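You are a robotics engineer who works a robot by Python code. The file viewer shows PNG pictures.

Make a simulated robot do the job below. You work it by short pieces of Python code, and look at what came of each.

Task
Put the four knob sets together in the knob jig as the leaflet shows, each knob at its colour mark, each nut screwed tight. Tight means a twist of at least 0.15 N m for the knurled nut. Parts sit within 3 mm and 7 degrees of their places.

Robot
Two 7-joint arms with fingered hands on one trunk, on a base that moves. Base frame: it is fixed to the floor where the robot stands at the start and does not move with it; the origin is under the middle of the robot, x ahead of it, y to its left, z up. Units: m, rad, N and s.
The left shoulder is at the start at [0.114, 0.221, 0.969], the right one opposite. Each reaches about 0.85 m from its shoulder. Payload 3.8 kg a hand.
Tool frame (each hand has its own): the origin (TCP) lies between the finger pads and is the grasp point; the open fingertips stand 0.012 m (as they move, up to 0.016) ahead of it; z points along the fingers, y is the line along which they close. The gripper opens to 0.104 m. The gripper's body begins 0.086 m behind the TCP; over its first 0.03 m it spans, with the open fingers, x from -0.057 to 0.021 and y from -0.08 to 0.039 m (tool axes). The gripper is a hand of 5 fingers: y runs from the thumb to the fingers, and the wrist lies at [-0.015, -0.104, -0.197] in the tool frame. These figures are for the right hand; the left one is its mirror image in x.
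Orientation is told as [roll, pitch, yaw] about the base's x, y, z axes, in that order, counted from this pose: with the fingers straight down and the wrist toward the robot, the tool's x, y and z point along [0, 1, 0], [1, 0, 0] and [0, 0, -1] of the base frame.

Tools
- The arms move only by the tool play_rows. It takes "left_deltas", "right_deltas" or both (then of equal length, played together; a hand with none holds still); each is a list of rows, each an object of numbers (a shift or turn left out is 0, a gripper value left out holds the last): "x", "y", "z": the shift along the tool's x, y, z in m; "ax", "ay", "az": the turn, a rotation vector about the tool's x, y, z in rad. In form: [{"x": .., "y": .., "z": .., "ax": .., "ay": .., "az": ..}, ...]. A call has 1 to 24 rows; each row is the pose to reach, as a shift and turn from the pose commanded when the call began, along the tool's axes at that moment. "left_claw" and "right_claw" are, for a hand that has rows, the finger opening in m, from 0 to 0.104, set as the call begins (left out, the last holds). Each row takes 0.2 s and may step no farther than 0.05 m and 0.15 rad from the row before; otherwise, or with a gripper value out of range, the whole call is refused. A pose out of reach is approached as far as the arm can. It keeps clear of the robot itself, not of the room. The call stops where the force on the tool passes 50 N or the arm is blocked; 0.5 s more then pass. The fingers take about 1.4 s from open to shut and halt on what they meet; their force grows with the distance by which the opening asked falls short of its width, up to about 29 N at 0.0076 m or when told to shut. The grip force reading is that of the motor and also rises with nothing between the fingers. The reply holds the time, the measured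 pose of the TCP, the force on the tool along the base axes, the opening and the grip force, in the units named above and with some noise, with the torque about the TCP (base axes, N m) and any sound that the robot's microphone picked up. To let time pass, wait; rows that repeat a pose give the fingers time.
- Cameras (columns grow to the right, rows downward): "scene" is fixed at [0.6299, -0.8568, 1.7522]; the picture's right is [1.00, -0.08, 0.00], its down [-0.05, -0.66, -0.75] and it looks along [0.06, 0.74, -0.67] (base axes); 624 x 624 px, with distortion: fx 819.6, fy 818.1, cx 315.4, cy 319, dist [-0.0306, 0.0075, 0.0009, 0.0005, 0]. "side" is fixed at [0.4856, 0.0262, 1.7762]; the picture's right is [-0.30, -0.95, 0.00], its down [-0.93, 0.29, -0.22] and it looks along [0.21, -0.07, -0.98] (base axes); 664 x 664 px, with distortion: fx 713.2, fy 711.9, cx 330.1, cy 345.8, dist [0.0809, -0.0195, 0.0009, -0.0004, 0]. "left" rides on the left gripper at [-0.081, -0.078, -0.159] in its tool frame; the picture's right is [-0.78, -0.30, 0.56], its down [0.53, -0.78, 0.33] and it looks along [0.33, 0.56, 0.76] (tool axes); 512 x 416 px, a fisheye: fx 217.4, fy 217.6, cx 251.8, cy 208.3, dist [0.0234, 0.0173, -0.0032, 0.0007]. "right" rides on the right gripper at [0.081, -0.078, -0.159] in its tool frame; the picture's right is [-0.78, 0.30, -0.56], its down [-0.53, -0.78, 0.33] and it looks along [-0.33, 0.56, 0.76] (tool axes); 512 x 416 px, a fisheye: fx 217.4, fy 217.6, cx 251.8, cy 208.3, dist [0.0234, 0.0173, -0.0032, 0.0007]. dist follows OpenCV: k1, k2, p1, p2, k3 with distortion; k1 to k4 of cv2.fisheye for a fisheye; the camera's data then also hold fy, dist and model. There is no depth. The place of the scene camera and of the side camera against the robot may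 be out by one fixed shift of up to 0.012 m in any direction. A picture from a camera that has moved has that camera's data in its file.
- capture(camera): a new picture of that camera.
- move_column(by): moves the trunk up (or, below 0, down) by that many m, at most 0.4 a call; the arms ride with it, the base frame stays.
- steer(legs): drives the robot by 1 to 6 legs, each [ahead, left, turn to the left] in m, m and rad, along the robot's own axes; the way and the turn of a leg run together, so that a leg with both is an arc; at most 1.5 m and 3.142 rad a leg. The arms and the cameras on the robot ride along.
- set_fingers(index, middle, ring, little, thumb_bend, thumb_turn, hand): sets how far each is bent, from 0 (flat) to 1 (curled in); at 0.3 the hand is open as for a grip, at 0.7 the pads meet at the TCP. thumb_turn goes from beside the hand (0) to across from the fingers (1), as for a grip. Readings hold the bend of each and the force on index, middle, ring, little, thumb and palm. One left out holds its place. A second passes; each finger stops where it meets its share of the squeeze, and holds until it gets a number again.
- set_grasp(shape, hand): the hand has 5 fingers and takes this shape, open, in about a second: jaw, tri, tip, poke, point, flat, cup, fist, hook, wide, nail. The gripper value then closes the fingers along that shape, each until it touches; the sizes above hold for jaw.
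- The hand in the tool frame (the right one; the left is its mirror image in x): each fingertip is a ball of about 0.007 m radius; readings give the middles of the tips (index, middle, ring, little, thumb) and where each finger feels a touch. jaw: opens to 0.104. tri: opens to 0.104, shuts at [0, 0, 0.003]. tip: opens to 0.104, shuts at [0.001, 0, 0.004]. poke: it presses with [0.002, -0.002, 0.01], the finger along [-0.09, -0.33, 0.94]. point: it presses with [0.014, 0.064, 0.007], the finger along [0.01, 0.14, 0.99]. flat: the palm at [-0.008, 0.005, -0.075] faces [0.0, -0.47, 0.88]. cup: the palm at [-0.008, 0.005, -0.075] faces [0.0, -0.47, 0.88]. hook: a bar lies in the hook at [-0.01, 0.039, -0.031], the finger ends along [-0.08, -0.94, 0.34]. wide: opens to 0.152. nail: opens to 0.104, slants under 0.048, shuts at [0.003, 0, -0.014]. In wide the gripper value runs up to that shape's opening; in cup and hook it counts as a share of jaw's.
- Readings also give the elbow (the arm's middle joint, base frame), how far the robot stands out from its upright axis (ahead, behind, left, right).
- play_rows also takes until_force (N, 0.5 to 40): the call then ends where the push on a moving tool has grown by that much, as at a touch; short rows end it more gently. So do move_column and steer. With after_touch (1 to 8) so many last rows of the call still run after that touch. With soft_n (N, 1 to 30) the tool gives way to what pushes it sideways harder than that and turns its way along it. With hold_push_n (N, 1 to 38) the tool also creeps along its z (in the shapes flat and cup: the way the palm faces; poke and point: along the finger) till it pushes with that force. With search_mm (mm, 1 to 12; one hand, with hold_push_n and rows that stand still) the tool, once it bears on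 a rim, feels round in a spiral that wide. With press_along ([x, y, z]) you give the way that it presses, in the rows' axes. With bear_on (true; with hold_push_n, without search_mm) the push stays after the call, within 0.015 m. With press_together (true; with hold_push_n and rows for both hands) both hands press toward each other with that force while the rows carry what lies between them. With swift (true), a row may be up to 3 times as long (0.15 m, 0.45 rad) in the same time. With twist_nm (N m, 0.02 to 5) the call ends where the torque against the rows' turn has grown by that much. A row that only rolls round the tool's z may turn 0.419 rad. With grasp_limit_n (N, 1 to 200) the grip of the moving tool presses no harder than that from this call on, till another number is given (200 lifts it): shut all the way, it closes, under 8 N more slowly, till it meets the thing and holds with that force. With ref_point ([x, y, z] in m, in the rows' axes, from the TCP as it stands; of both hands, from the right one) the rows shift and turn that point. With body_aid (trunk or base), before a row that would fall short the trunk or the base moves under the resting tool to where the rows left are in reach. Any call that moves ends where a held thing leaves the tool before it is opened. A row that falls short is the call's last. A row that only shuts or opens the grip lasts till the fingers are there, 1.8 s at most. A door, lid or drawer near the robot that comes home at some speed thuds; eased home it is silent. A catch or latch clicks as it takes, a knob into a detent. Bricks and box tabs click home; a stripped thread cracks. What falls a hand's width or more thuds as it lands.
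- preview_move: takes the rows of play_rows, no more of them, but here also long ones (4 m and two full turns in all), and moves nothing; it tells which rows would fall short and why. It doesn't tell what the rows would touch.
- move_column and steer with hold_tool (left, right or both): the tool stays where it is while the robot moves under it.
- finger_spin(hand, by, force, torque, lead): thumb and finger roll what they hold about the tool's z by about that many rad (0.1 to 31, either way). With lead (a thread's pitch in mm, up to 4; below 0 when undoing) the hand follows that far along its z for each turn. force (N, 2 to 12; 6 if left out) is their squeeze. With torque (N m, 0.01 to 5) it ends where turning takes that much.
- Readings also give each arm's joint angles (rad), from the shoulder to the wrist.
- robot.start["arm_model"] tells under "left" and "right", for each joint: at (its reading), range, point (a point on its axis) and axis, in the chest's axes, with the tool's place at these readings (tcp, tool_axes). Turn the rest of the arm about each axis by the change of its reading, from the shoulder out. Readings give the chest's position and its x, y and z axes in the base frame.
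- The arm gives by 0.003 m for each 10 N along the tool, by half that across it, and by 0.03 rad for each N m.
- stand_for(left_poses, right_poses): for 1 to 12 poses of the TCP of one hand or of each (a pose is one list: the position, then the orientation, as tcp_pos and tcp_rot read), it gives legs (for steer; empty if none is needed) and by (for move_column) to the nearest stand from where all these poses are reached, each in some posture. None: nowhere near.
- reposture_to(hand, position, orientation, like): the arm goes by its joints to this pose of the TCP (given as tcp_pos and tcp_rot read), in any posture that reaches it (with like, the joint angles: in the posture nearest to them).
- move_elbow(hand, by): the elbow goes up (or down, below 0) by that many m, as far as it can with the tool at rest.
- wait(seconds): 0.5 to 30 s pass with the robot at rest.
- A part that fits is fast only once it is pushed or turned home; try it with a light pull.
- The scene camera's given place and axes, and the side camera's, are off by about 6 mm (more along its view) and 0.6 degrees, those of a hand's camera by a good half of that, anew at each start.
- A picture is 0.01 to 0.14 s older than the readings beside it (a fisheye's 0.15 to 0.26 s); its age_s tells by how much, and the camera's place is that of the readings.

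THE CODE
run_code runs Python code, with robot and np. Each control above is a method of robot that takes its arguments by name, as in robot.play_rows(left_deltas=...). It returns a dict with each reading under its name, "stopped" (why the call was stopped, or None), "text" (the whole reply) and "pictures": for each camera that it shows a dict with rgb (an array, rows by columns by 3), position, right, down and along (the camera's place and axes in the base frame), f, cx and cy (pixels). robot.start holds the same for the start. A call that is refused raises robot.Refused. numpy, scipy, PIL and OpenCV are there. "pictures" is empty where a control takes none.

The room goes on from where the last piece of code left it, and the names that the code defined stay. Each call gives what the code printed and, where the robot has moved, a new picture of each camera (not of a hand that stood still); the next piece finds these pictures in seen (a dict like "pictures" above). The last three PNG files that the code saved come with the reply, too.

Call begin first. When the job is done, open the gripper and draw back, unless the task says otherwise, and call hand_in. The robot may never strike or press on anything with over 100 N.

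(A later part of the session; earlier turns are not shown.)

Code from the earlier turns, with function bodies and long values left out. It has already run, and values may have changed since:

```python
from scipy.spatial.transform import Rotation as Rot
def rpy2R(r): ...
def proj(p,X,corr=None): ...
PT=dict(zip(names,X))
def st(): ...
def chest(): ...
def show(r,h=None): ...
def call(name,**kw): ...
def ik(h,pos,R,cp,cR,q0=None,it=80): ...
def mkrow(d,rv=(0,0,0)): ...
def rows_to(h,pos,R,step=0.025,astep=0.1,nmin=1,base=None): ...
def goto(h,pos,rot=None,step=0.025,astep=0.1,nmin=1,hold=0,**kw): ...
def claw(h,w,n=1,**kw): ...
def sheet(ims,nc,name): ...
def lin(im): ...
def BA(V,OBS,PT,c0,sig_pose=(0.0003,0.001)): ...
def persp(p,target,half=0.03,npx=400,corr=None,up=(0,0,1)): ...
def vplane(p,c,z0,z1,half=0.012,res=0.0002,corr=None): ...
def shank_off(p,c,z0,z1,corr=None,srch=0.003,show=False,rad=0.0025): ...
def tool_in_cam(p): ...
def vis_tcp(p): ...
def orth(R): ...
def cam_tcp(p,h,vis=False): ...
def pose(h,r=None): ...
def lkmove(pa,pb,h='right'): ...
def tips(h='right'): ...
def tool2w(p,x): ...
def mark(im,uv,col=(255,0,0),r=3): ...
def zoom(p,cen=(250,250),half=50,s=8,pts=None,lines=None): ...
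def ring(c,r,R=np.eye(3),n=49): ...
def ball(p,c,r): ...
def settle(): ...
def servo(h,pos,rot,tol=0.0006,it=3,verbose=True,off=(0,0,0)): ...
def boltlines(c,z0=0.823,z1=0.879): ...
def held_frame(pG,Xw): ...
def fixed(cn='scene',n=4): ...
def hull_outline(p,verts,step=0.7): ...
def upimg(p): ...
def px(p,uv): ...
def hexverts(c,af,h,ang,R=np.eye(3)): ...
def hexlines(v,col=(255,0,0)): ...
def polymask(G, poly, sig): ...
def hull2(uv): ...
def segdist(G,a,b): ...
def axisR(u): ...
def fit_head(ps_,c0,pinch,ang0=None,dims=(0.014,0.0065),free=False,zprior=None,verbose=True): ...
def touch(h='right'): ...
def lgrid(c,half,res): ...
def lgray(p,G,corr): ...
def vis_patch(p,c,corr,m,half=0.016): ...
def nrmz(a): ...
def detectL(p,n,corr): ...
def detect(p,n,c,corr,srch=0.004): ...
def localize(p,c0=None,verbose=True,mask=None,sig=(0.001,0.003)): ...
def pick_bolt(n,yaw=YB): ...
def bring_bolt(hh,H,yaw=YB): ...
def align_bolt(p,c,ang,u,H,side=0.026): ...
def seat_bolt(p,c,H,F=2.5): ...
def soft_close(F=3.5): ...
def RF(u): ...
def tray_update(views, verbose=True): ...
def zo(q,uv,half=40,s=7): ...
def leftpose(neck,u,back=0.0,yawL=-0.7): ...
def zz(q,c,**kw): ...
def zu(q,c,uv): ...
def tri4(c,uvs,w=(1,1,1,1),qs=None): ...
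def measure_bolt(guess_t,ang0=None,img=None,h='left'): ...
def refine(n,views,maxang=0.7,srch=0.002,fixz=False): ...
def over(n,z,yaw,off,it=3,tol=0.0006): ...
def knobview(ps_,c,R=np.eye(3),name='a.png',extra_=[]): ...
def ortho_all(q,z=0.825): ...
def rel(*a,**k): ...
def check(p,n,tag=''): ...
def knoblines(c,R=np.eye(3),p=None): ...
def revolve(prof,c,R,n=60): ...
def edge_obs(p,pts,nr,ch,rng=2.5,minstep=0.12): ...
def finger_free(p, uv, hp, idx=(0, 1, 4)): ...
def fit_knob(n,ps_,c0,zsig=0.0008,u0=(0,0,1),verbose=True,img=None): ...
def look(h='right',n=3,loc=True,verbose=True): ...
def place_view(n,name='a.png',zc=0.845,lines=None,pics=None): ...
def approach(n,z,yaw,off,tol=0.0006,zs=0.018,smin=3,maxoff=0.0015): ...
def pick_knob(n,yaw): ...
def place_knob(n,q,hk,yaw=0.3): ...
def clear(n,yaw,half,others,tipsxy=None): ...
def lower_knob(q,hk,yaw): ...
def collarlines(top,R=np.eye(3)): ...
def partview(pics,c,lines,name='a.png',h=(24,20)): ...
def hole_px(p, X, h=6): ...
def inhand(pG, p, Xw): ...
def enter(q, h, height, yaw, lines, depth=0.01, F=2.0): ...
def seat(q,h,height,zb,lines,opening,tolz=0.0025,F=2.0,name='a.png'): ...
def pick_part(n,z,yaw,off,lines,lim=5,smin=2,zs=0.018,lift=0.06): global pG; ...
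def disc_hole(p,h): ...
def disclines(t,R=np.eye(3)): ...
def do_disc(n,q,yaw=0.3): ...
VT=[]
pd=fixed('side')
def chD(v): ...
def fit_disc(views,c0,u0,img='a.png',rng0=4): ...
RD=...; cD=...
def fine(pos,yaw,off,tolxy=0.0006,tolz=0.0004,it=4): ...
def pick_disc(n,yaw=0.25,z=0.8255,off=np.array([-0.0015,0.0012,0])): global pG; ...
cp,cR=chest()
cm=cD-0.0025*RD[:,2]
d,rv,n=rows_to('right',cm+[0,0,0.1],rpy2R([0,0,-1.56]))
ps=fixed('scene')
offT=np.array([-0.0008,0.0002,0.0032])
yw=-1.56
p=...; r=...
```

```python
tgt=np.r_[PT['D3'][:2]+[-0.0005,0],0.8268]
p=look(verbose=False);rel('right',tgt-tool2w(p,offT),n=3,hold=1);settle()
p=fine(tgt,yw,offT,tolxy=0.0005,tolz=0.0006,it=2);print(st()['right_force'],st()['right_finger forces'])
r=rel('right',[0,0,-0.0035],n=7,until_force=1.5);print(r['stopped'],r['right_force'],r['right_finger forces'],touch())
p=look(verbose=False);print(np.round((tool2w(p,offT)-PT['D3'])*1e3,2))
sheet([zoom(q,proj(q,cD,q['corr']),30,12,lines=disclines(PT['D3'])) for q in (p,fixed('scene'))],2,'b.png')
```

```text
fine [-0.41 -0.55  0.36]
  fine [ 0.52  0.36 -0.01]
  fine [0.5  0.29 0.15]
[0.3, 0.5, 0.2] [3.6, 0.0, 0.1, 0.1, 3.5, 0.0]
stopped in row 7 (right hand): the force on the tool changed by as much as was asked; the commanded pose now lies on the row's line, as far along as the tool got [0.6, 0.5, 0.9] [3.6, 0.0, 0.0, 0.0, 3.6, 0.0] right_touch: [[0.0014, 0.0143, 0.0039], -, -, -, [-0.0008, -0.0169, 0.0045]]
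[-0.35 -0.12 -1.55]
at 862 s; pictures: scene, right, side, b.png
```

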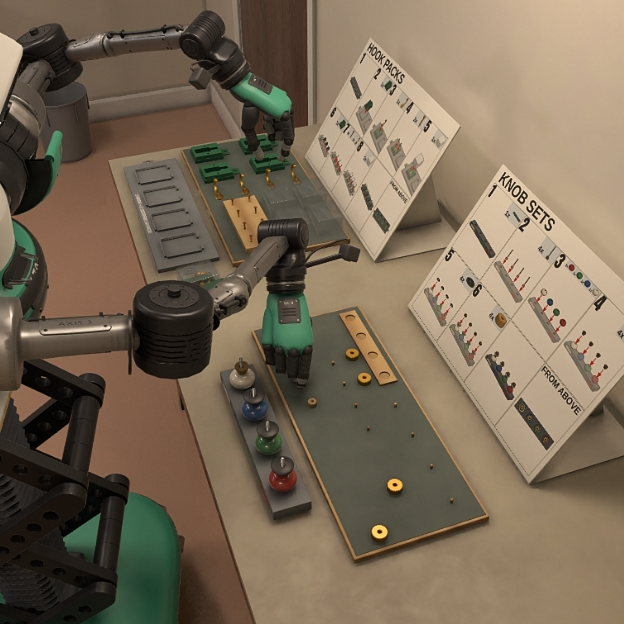

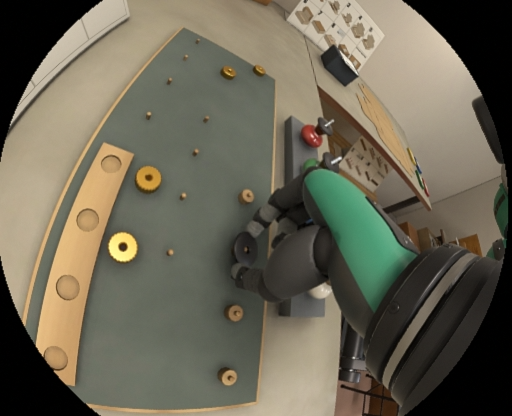

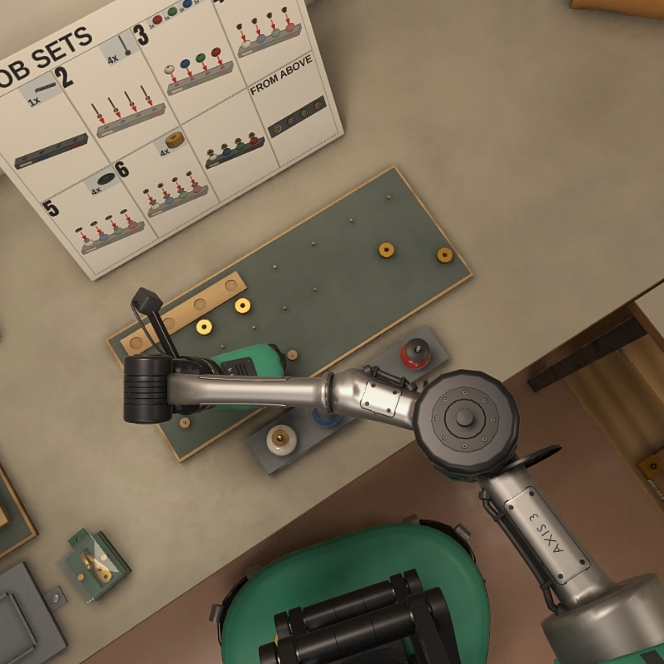

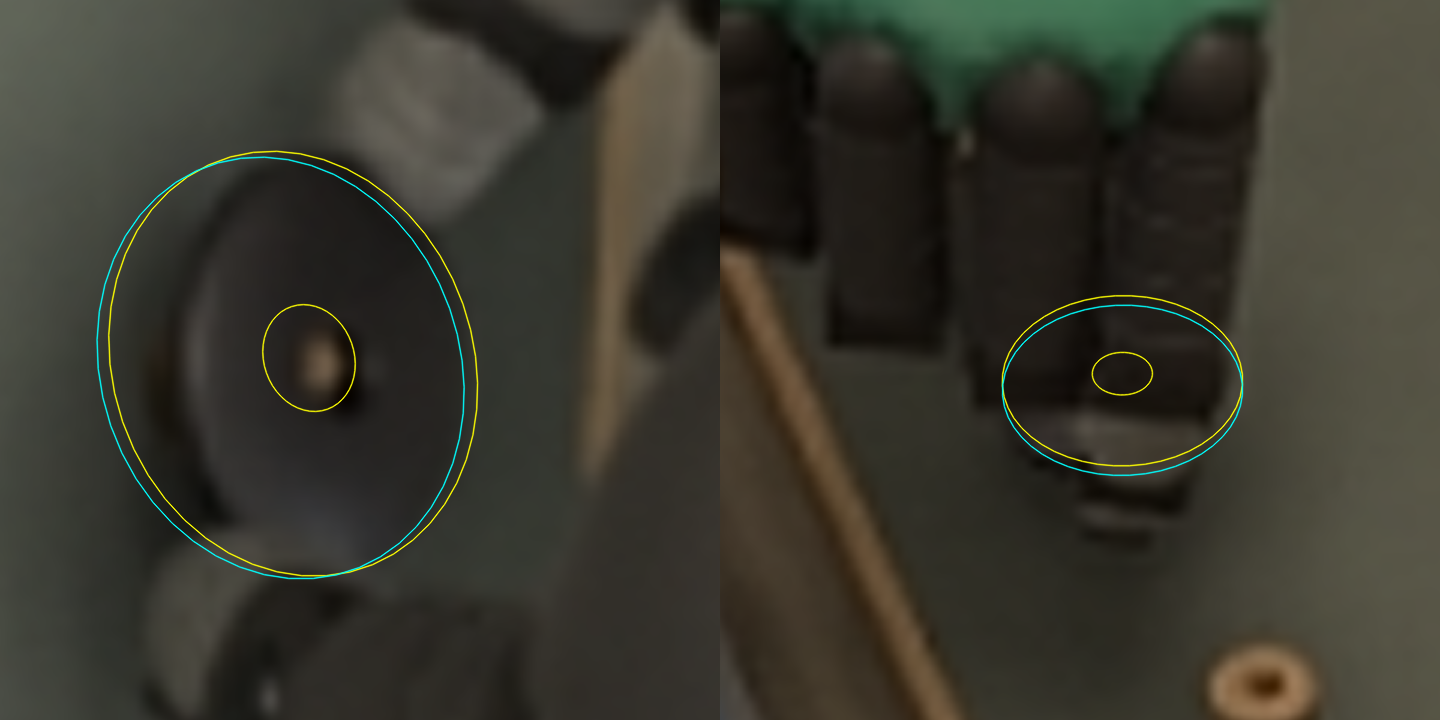

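```python
r=claw('right',0.042,n=4);settle()
p=look(verbose=False)
r=rel('right',[0,0,0.03],n=5);settle();p2=look(verbose=False)
sheet([zoom(q,proj(q,PT['D3'],q['corr']),30,12,lines=disclines(PT['D3'])) for q in (p,p2)],2,'b.png')
```

```text
at 866 s; pictures: scene, right, side, b.png
```

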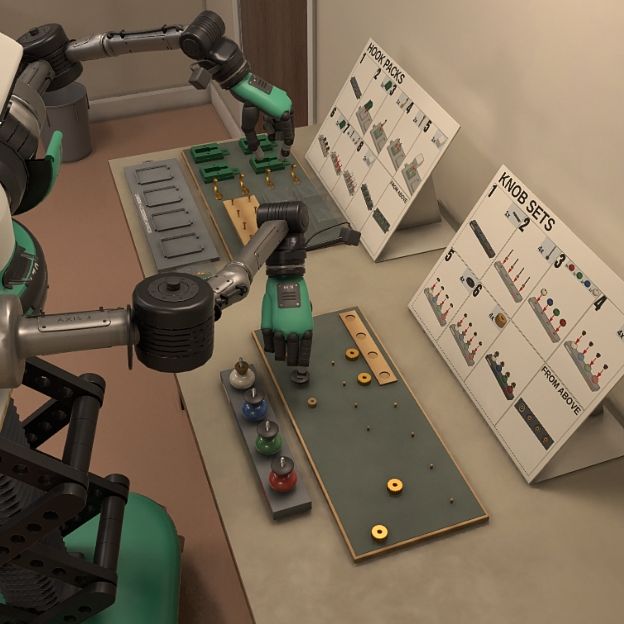

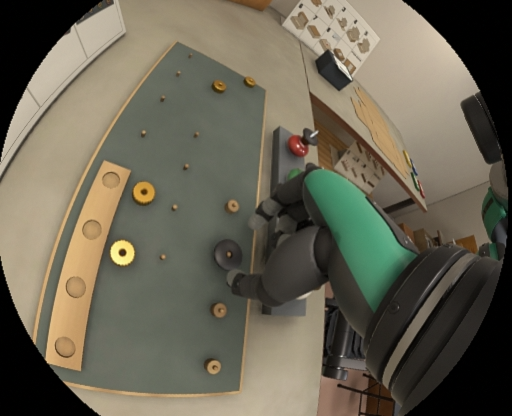

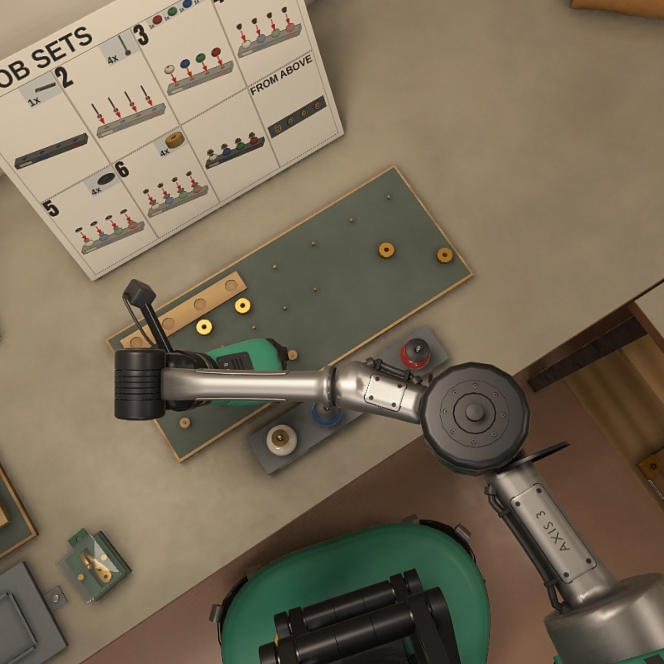

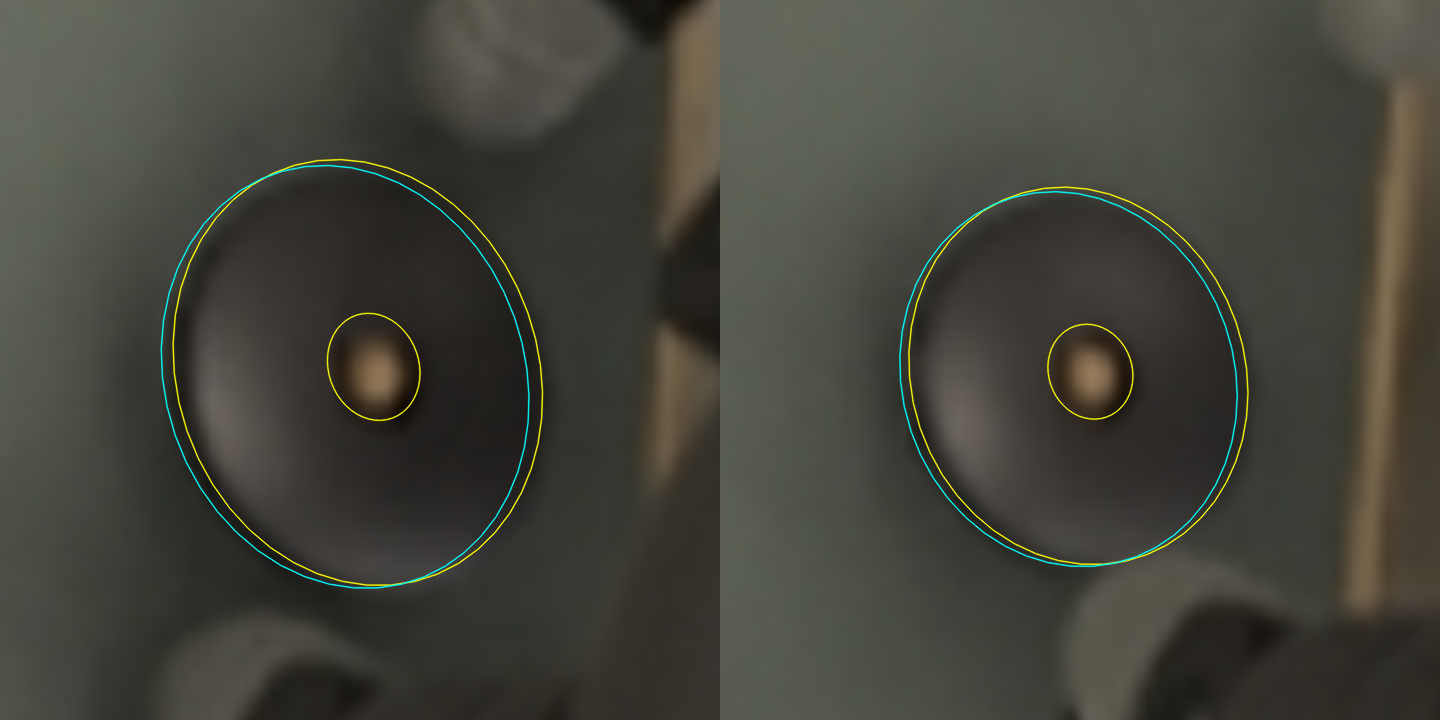

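```python
rel('right',[0,0,0.065],n=4)
goto('right',np.r_[PT['D3'][:2],0.925],[0,0,0.25],step=0.025,astep=0.12)
r=call('set_grasp',shape='tri',hand='right');claw('right',0.042,n=4);print(tips());show(st(),'right')
hd=pick_disc('D3',yaw=0.25)
if hd is not None:
    p=look(verbose=False);hd2=disc_hole(p,hd)
```

```text
[[ 0.0093  0.0276  0.0032]
 [-0.0087  0.0276  0.0045]
 [-0.0246 -0.0073 -0.0541]
 [-0.0353 -0.0082 -0.0622]
 [-0.0008 -0.0286  0.0031]]
t=874.1 stopped=None
 right pos [0.676  0.0696 0.9261] rot [-0.006 -0.001  0.244] F [0.2, 0.0, 0.1] M [0.01, 0.0, -0.01] w 0.0418 gf 0.1 ff [0.1, 0.0, 0.0, 0.0, 0.1, 0.2] q [ 2.    0.44 -1.92  1.93 -2.07  1.1  -1.71]
  above D3 seen off [ 0.47 -0.3 ] [1.6] score 5.7
  near D3 seen off [ 0.07 -0.25] [1.9] score 6.2
 servo err [-0.7  -0.56  0.68] [-2.8  0.5 -2.8]
  at D3 seen off [ 0.04 -0.1 ] [1.9] score 5.7
  fine [-0.7  -0.57  0.08]
  fine [ 0.18  1.33 -0.09]
  fine [-0.27  0.09 -0.56]
  fine [ 0.26 -0.21  0.3 ]
0.0244 [3.5, 2.7, 0.0, 0.1, 5.8, 0.1] [0.1, -0.6, -0.1] right_touch: [[0.0065, 0.0145, 0.0041], [-0.0057, 0.015, 0.0032], -, -, [-0.0004, -0.0145, 0.0033]] [[0.0093, 0.0191, 0.0041], [-0.0087, 0.0186, 0.0034], [0.0003, -0.0207, 0.0032]]
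0.0254 [4.1, 2.5, 0.0, 0.0, 5.9, 0.1] right_touch: [[0.0059, 0.0139, 0.004], [-0.0059, 0.0145, 0.0037], -, -, [-0.0005, -0.0149, 0.0031]]
h0 [-1.77  1.4  -0.7 ]
  hole in hand [-1.71  0.85 -0.7 ] contrast 64
at 889 s; pictures: scene, right, side, b.png
```

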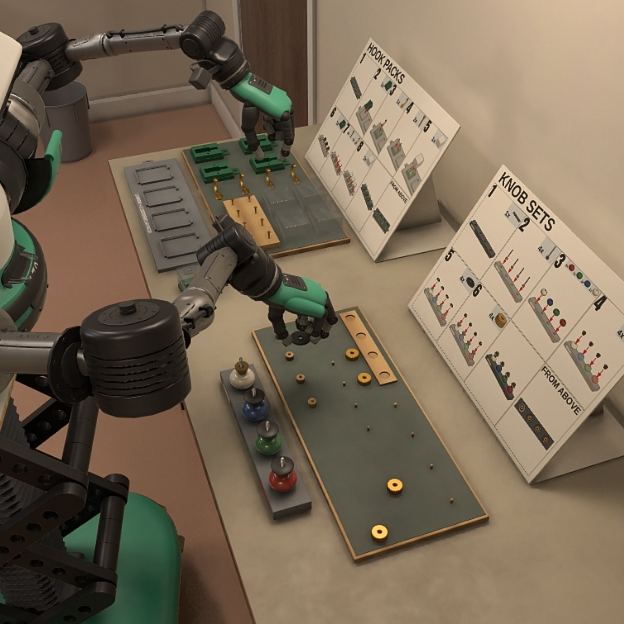

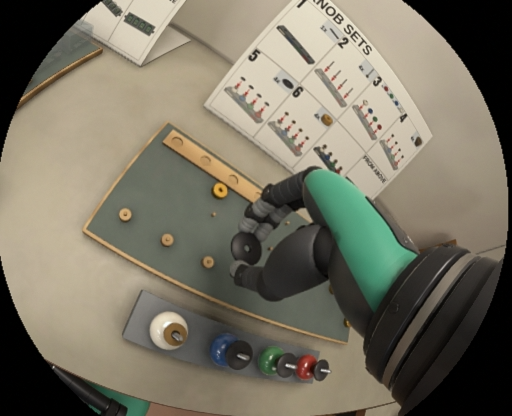

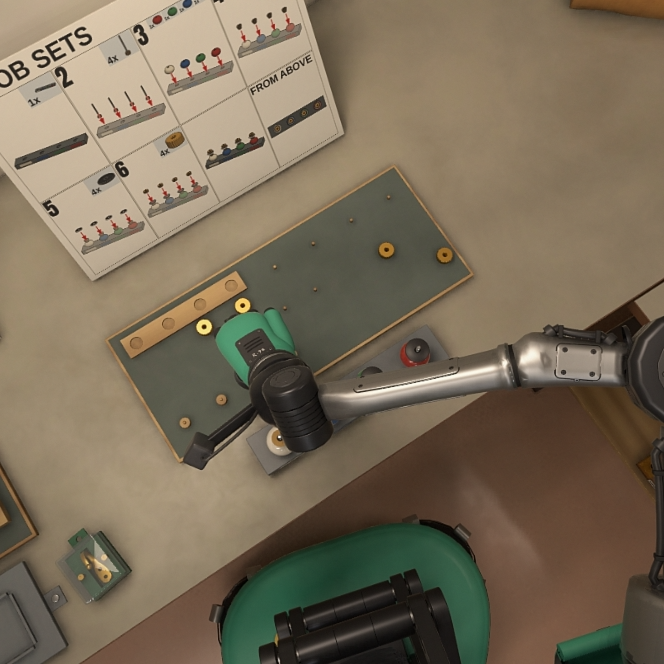

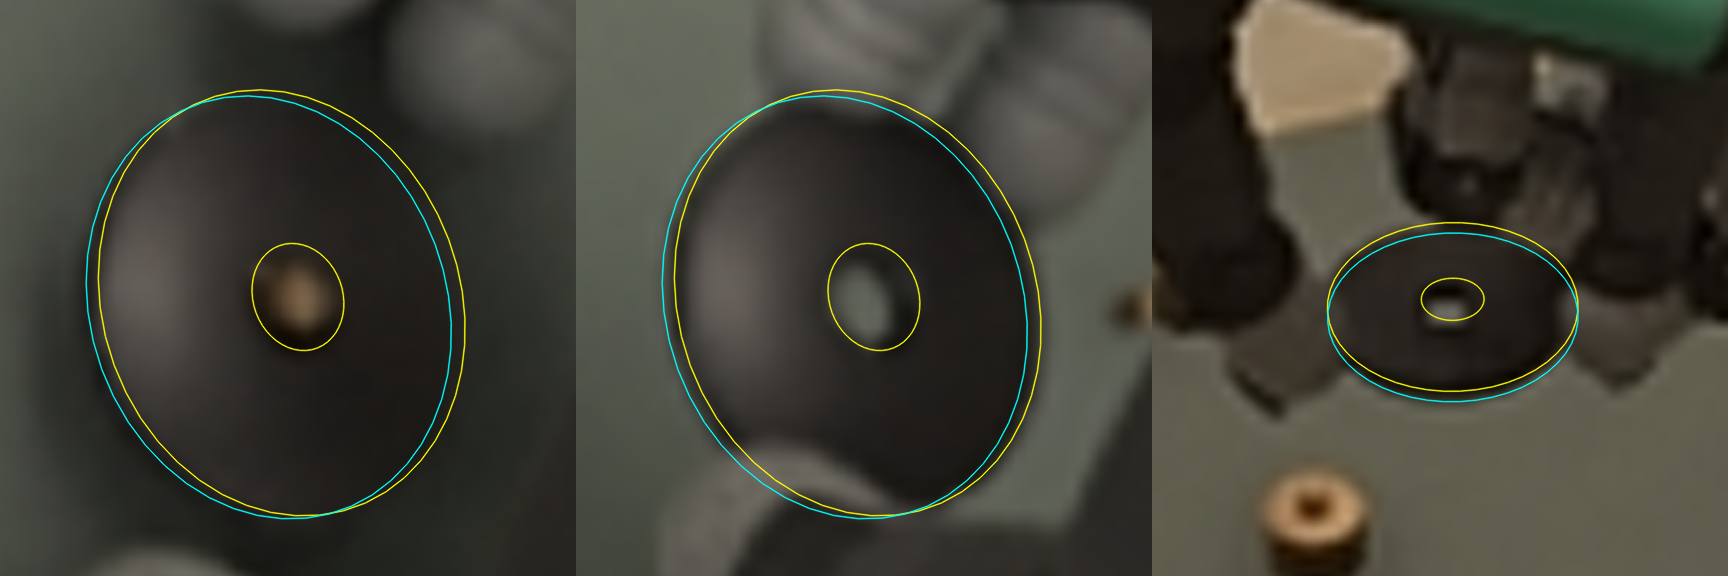

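```python
hd2=(hd2+hd)/2
r,p=enter('Q1',hd2,0.0035,0.35,disclines,depth=0.009,F=1.5)
if not r['stopped']: print(seat('Q1',hd2,0.0035,0.8604,disclines,0.042,name='c.png',F=1.5))
```

```text
servo err [-1.18  0.22 -5.46] [-3.3  4.1 -2.3]
 servo err [ 0.21 -0.06 -0.01] [-3.   3.2 -1.9]
entered? None [-0.98  0.83] bottom z 0.8717 [0.4, 0.1, -0.4]
down None [-0.37  0.54  5.96] [-0.4, 0.2, 0.2]
seat True [-0.4  -0.16  0.37] bottom z 0.8608 [-0.4, 0.1, 0.0]
True
at 905 s; pictures: scene, right, side, a.png, c.png
```

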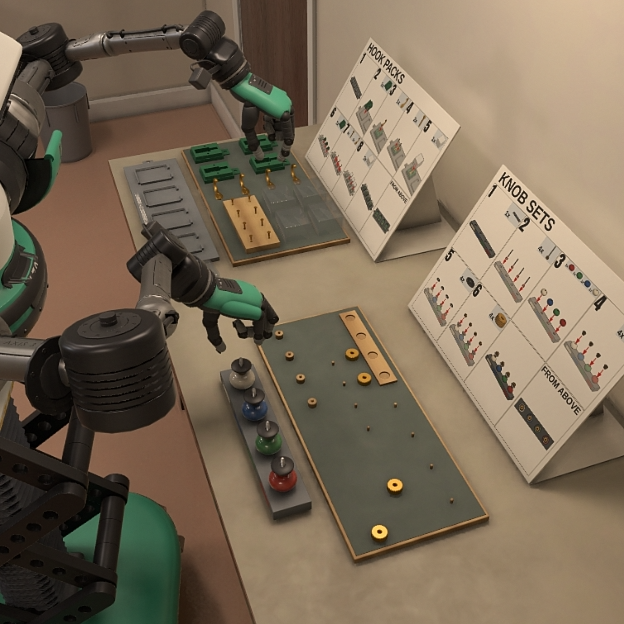

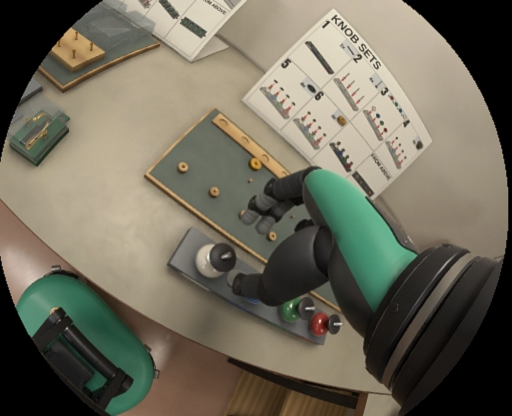

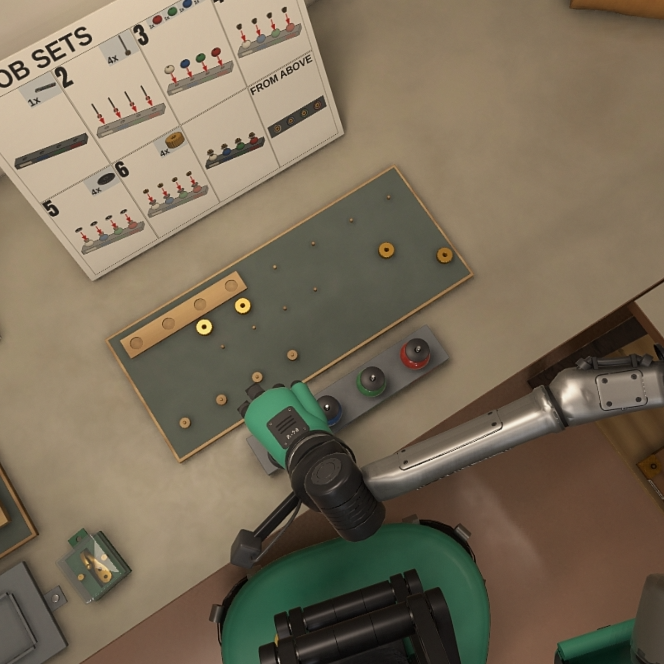

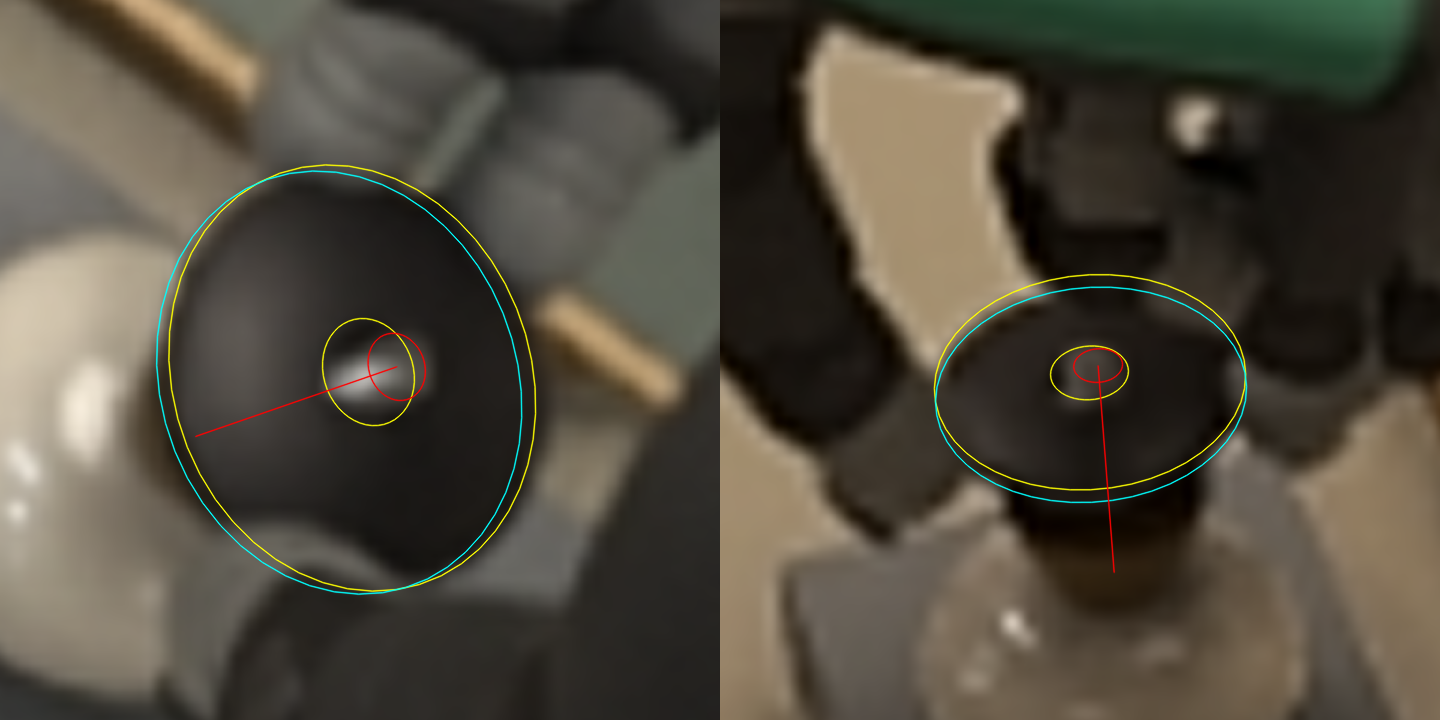

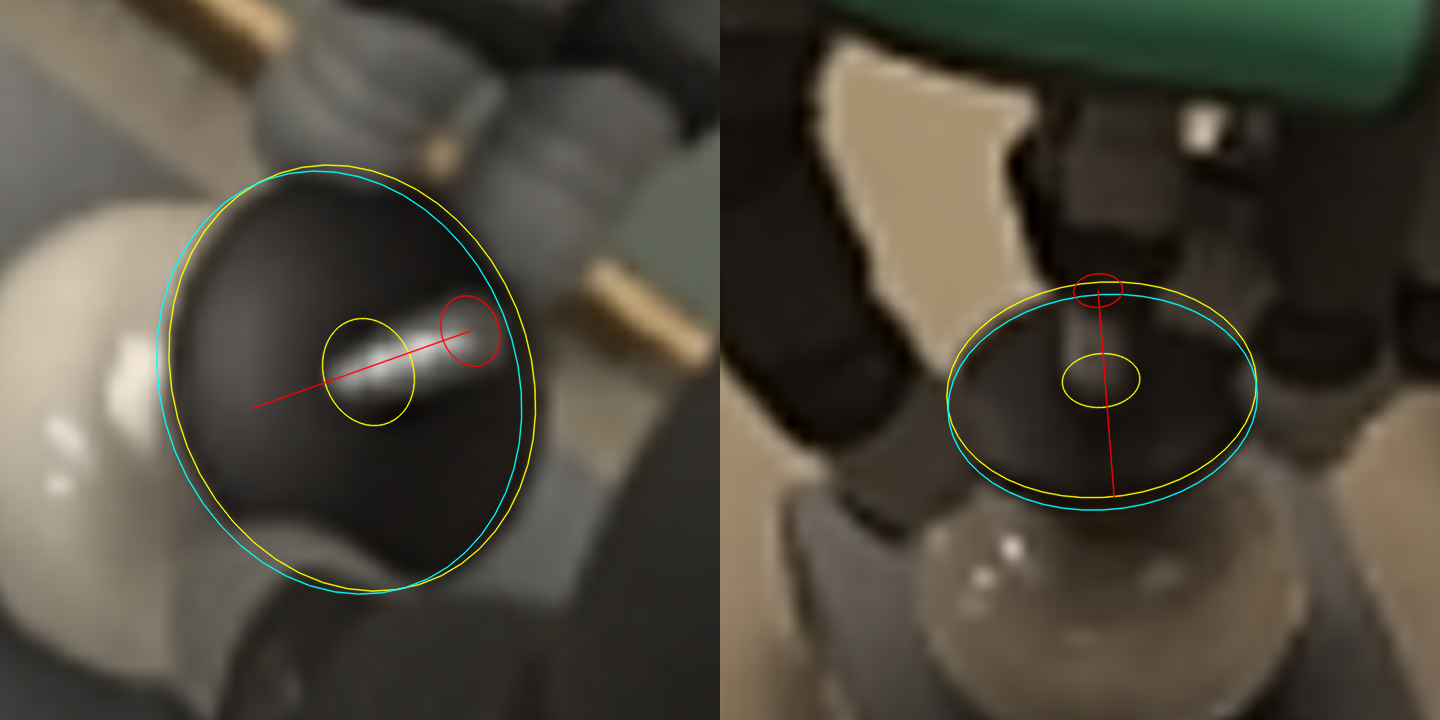

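```python
claw('right',0.032,n=2)
def nutlines(t,R=np.eye(3)): return [(ring(t,.011,R),(255,255,0)),(ring(t,.003,R),(255,255,0)),(ring(t-R[:,2]*.010,.011,R),(0,255,255))]
for n in ['N1','N2']: PT[n][:2]=refine(n,VT+[ps,pd],maxang=0.9,srch=0.002,fixz=True)[:2];PT[n][2]=0.822
for n in ['N3','N4']: PT[n][2]=0.822
goto('right',np.r_[PT['N3'][:2],0.92],[0,0,0.1],step=0.03)
PNt=np.array([-0.0014,0.0011,0])
p=approach('N3',0.8265,0.1,PNt,smin=2,tol=0.001)
if p is not None:
    r=rel('right',[0,0,-0.005],n=10,until_force=1.5);p=look(verbose=False);print(r['stopped'],r['right_force'],r['right_finger forces'],np.round(p['vt'][0],4),touch())
    check(p,'N3');partview([p,fixed('scene')],PT['N3'],nutlines(PT['N3']))
```

```text
N1 5 mean [0.33 0.06 0.  ] sd [0.1  0.18] tri [ 0.43  0.17 -0.24] [10.61]
N2 4 mean [ 0.19 -0.04  0.  ] sd [0.17 0.18] tri [ 0.31  0.06 -0.27] [10.59]
  above N3 seen off [-0.09  0.28] [10.8] score 5.3
  near N3 seen off [0.01 0.62] [10.7] score 4.6
 servo err [ 0.15  0.63 -0.34] [-2.2 -1.9 -2. ]
  at N3 seen off [-0.17  0.38] [11.] score 5.0
stopped in row 9 (right hand): the force on the tool changed by as much as was asked; the commanded pose now lies on the row's line, as far along as the tool got [0.3, -0.1, 1.7] [0.2, 0.1, 0.1, 0.0, 0.8, 0.0] [ 0.7902 -0.1499  0.8232] right_touch: [-, -, -, -, [0.0037, -0.0269, 0.0117]]
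   N3 seen off [0.04 0.13] [11.] score 5.1
at 916 s; pictures: scene, right, side, a.png
```

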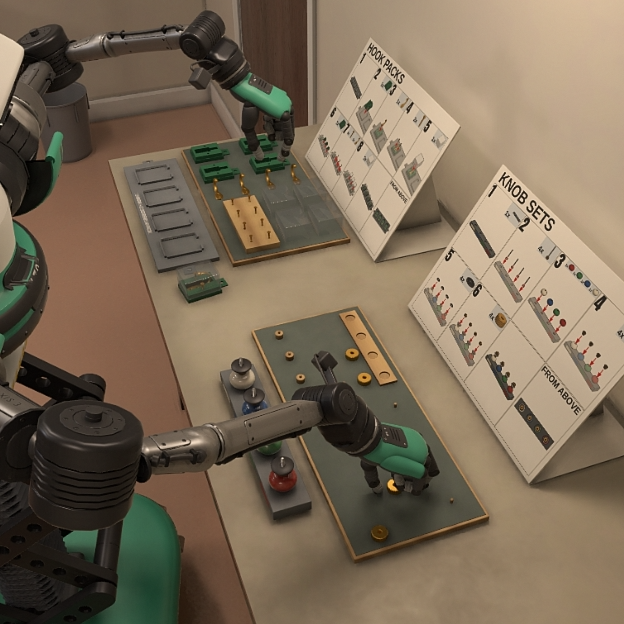

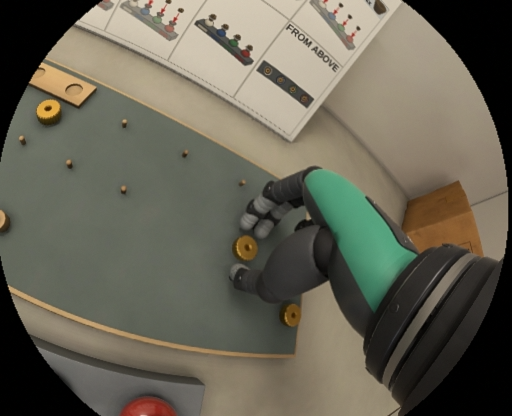

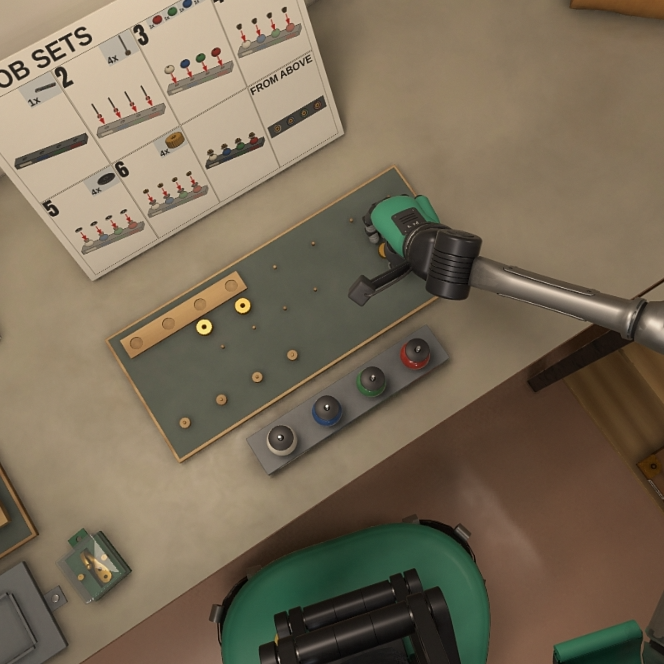

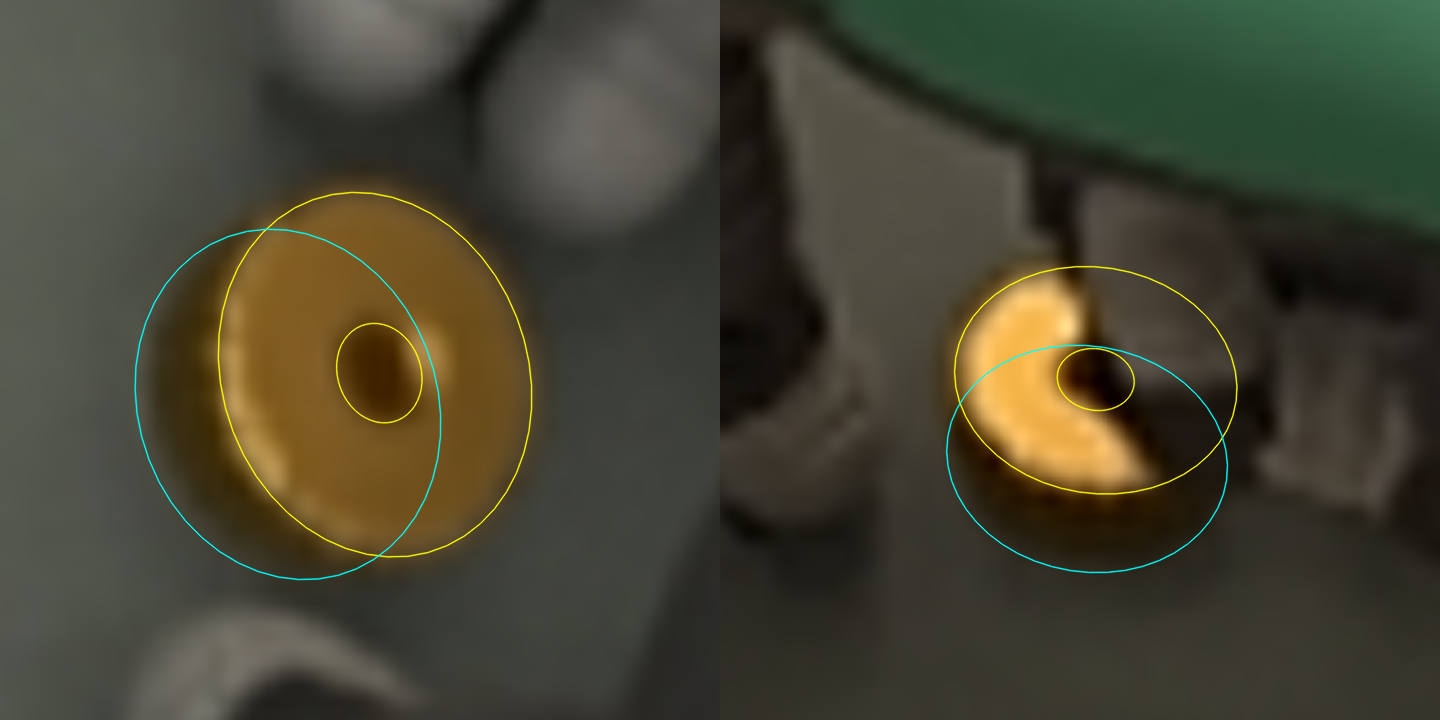

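```python
pG=fine(np.r_[PT['N3'][:2],0.8240],0.1,PNt,tolxy=0.0007,tolz=0.0003,it=3);print(st()['right_force'],touch())
r=claw('right',0.0,n=4,grasp_limit_n=6.5);print(r['right_width'],r['right_finger forces'],r['right_force'],touch(),tips()[[0,1,4]].tolist())
r=rel('right',[0,0,0.016],n=4)
if not r['stopped']:
    r=rel('right',[0,0,0.07],n=7);r=settle();print(r['right_width'],r['right_finger forces'],touch())
    p=look(verbose=False);ps=fixed('scene');hn=inhand(pG,p,PT['N3'])
    partview([p,ps],tool2w(p,hn),nutlines(tool2w(p,hn)),name='b.png')
```

```text
fine [ 0.93 -0.75  0.77]
  fine [-0.14  0.28  0.3 ]
[0.0, -0.7, 0.6] None
0.0147 [2.3, 1.9, 0.0, 0.0, 4.4, 0.0] [-0.4, -0.3, 0.1] right_touch: [[0.0067, 0.0088, 0.004], [-0.0051, 0.0083, 0.0035], -, -, [-0.0005, -0.011, 0.0029]] [[0.0086, 0.0126, 0.0038], [-0.0086, 0.0116, 0.0035], [-0.0003, -0.017, 0.0038]]
0.0143 [3.1, 2.1, 0.0, 0.0, 5.4, 0.0] right_touch: [[0.0054, 0.008, 0.0043], [-0.0058, 0.0072, 0.0043], -, -, [-0.0001, -0.0111, 0.0039]]
  moved in hand [-0.32 -0.55  0.  ] -> [-1.43  0.44  1.7 ]
at 923 s; pictures: scene, right, side, b.png
```

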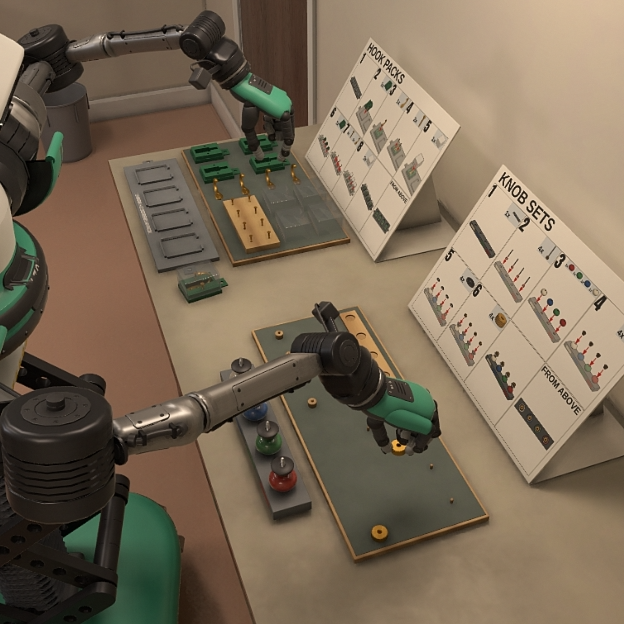

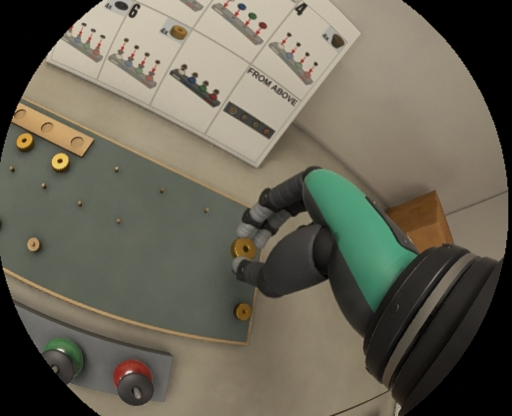

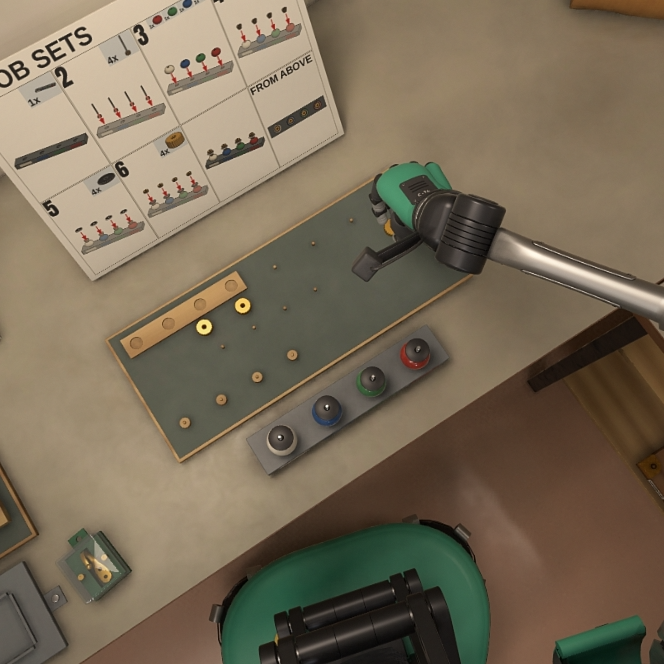

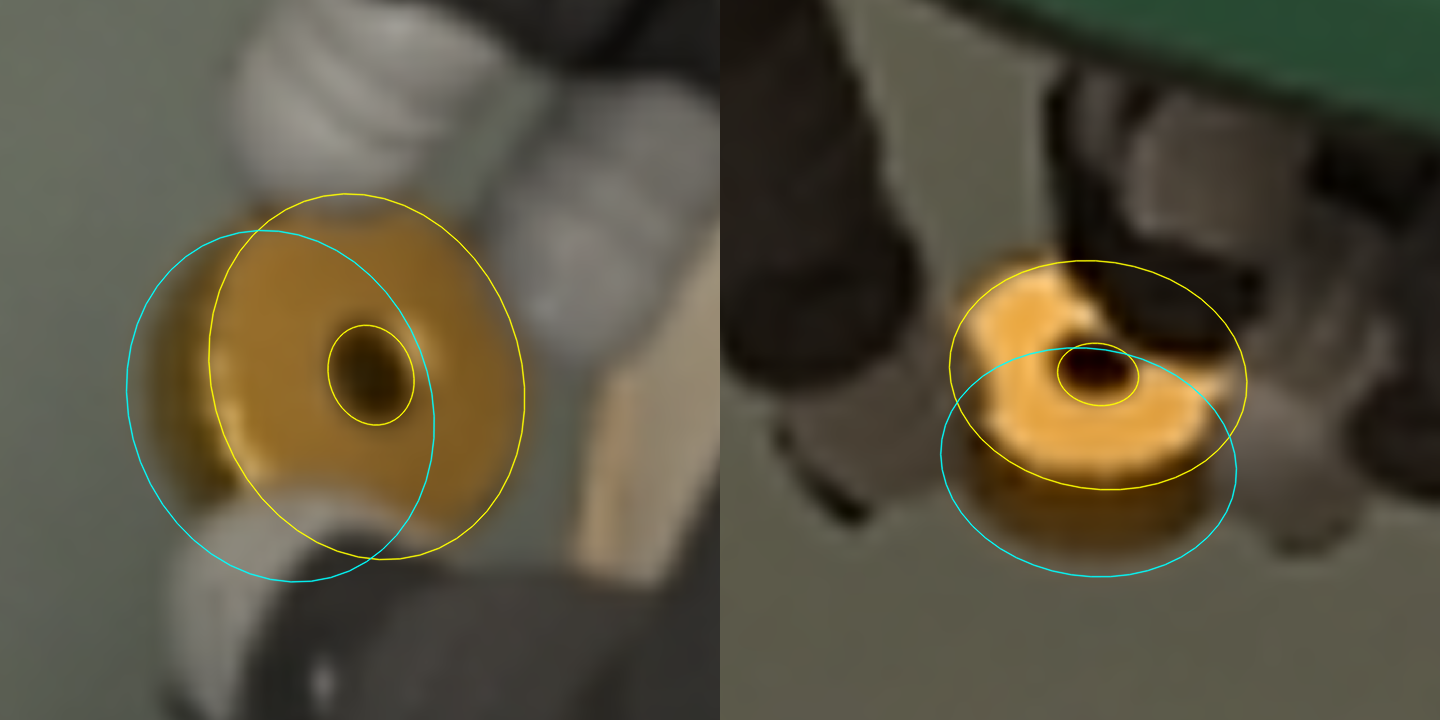

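```python
goto('right',[0.70,-0.14,0.915],[0,0,0.35],step=0.025)
hn2=hn+np.array([0.0002,-0.0002,-0.0004])
r,p=enter('Q4',hn2,0.010,0.45,nutlines,depth=0.010,F=1.8)
show(r,'right');print(touch())
```

```text
servo err [-0.41  0.2  -5.53] [-0.6 -1.4 -3.7]
 servo err [ 0.43  0.06 -0.31] [-0.3 -1.8 -3.7]
entered? None [ 0.07 -0.66] bottom z 0.8703 [-0.7, -0.1, 0.5]
t=931.1 stopped=None
 right pos [ 0.6366 -0.139   0.8819] rot [0.001 0.001 0.452] F [-0.7, -0.1, 0.5] M [-0.04, 0.02, 0.0] w 0.0155 gf 6.2 ff [4.1, 2.6, 0.0, 0.1, 5.6, 0.0] q [ 2.02  1.24 -2.13  2.23 -2.1   0.77 -2.38]
right_touch: [[0.0067, 0.0097, 0.0044], [-0.0055, 0.0075, 0.0033], -, -, [-0.0002, -0.0107, 0.0033]]
at 931 s; pictures: scene, right, side, a.png
```

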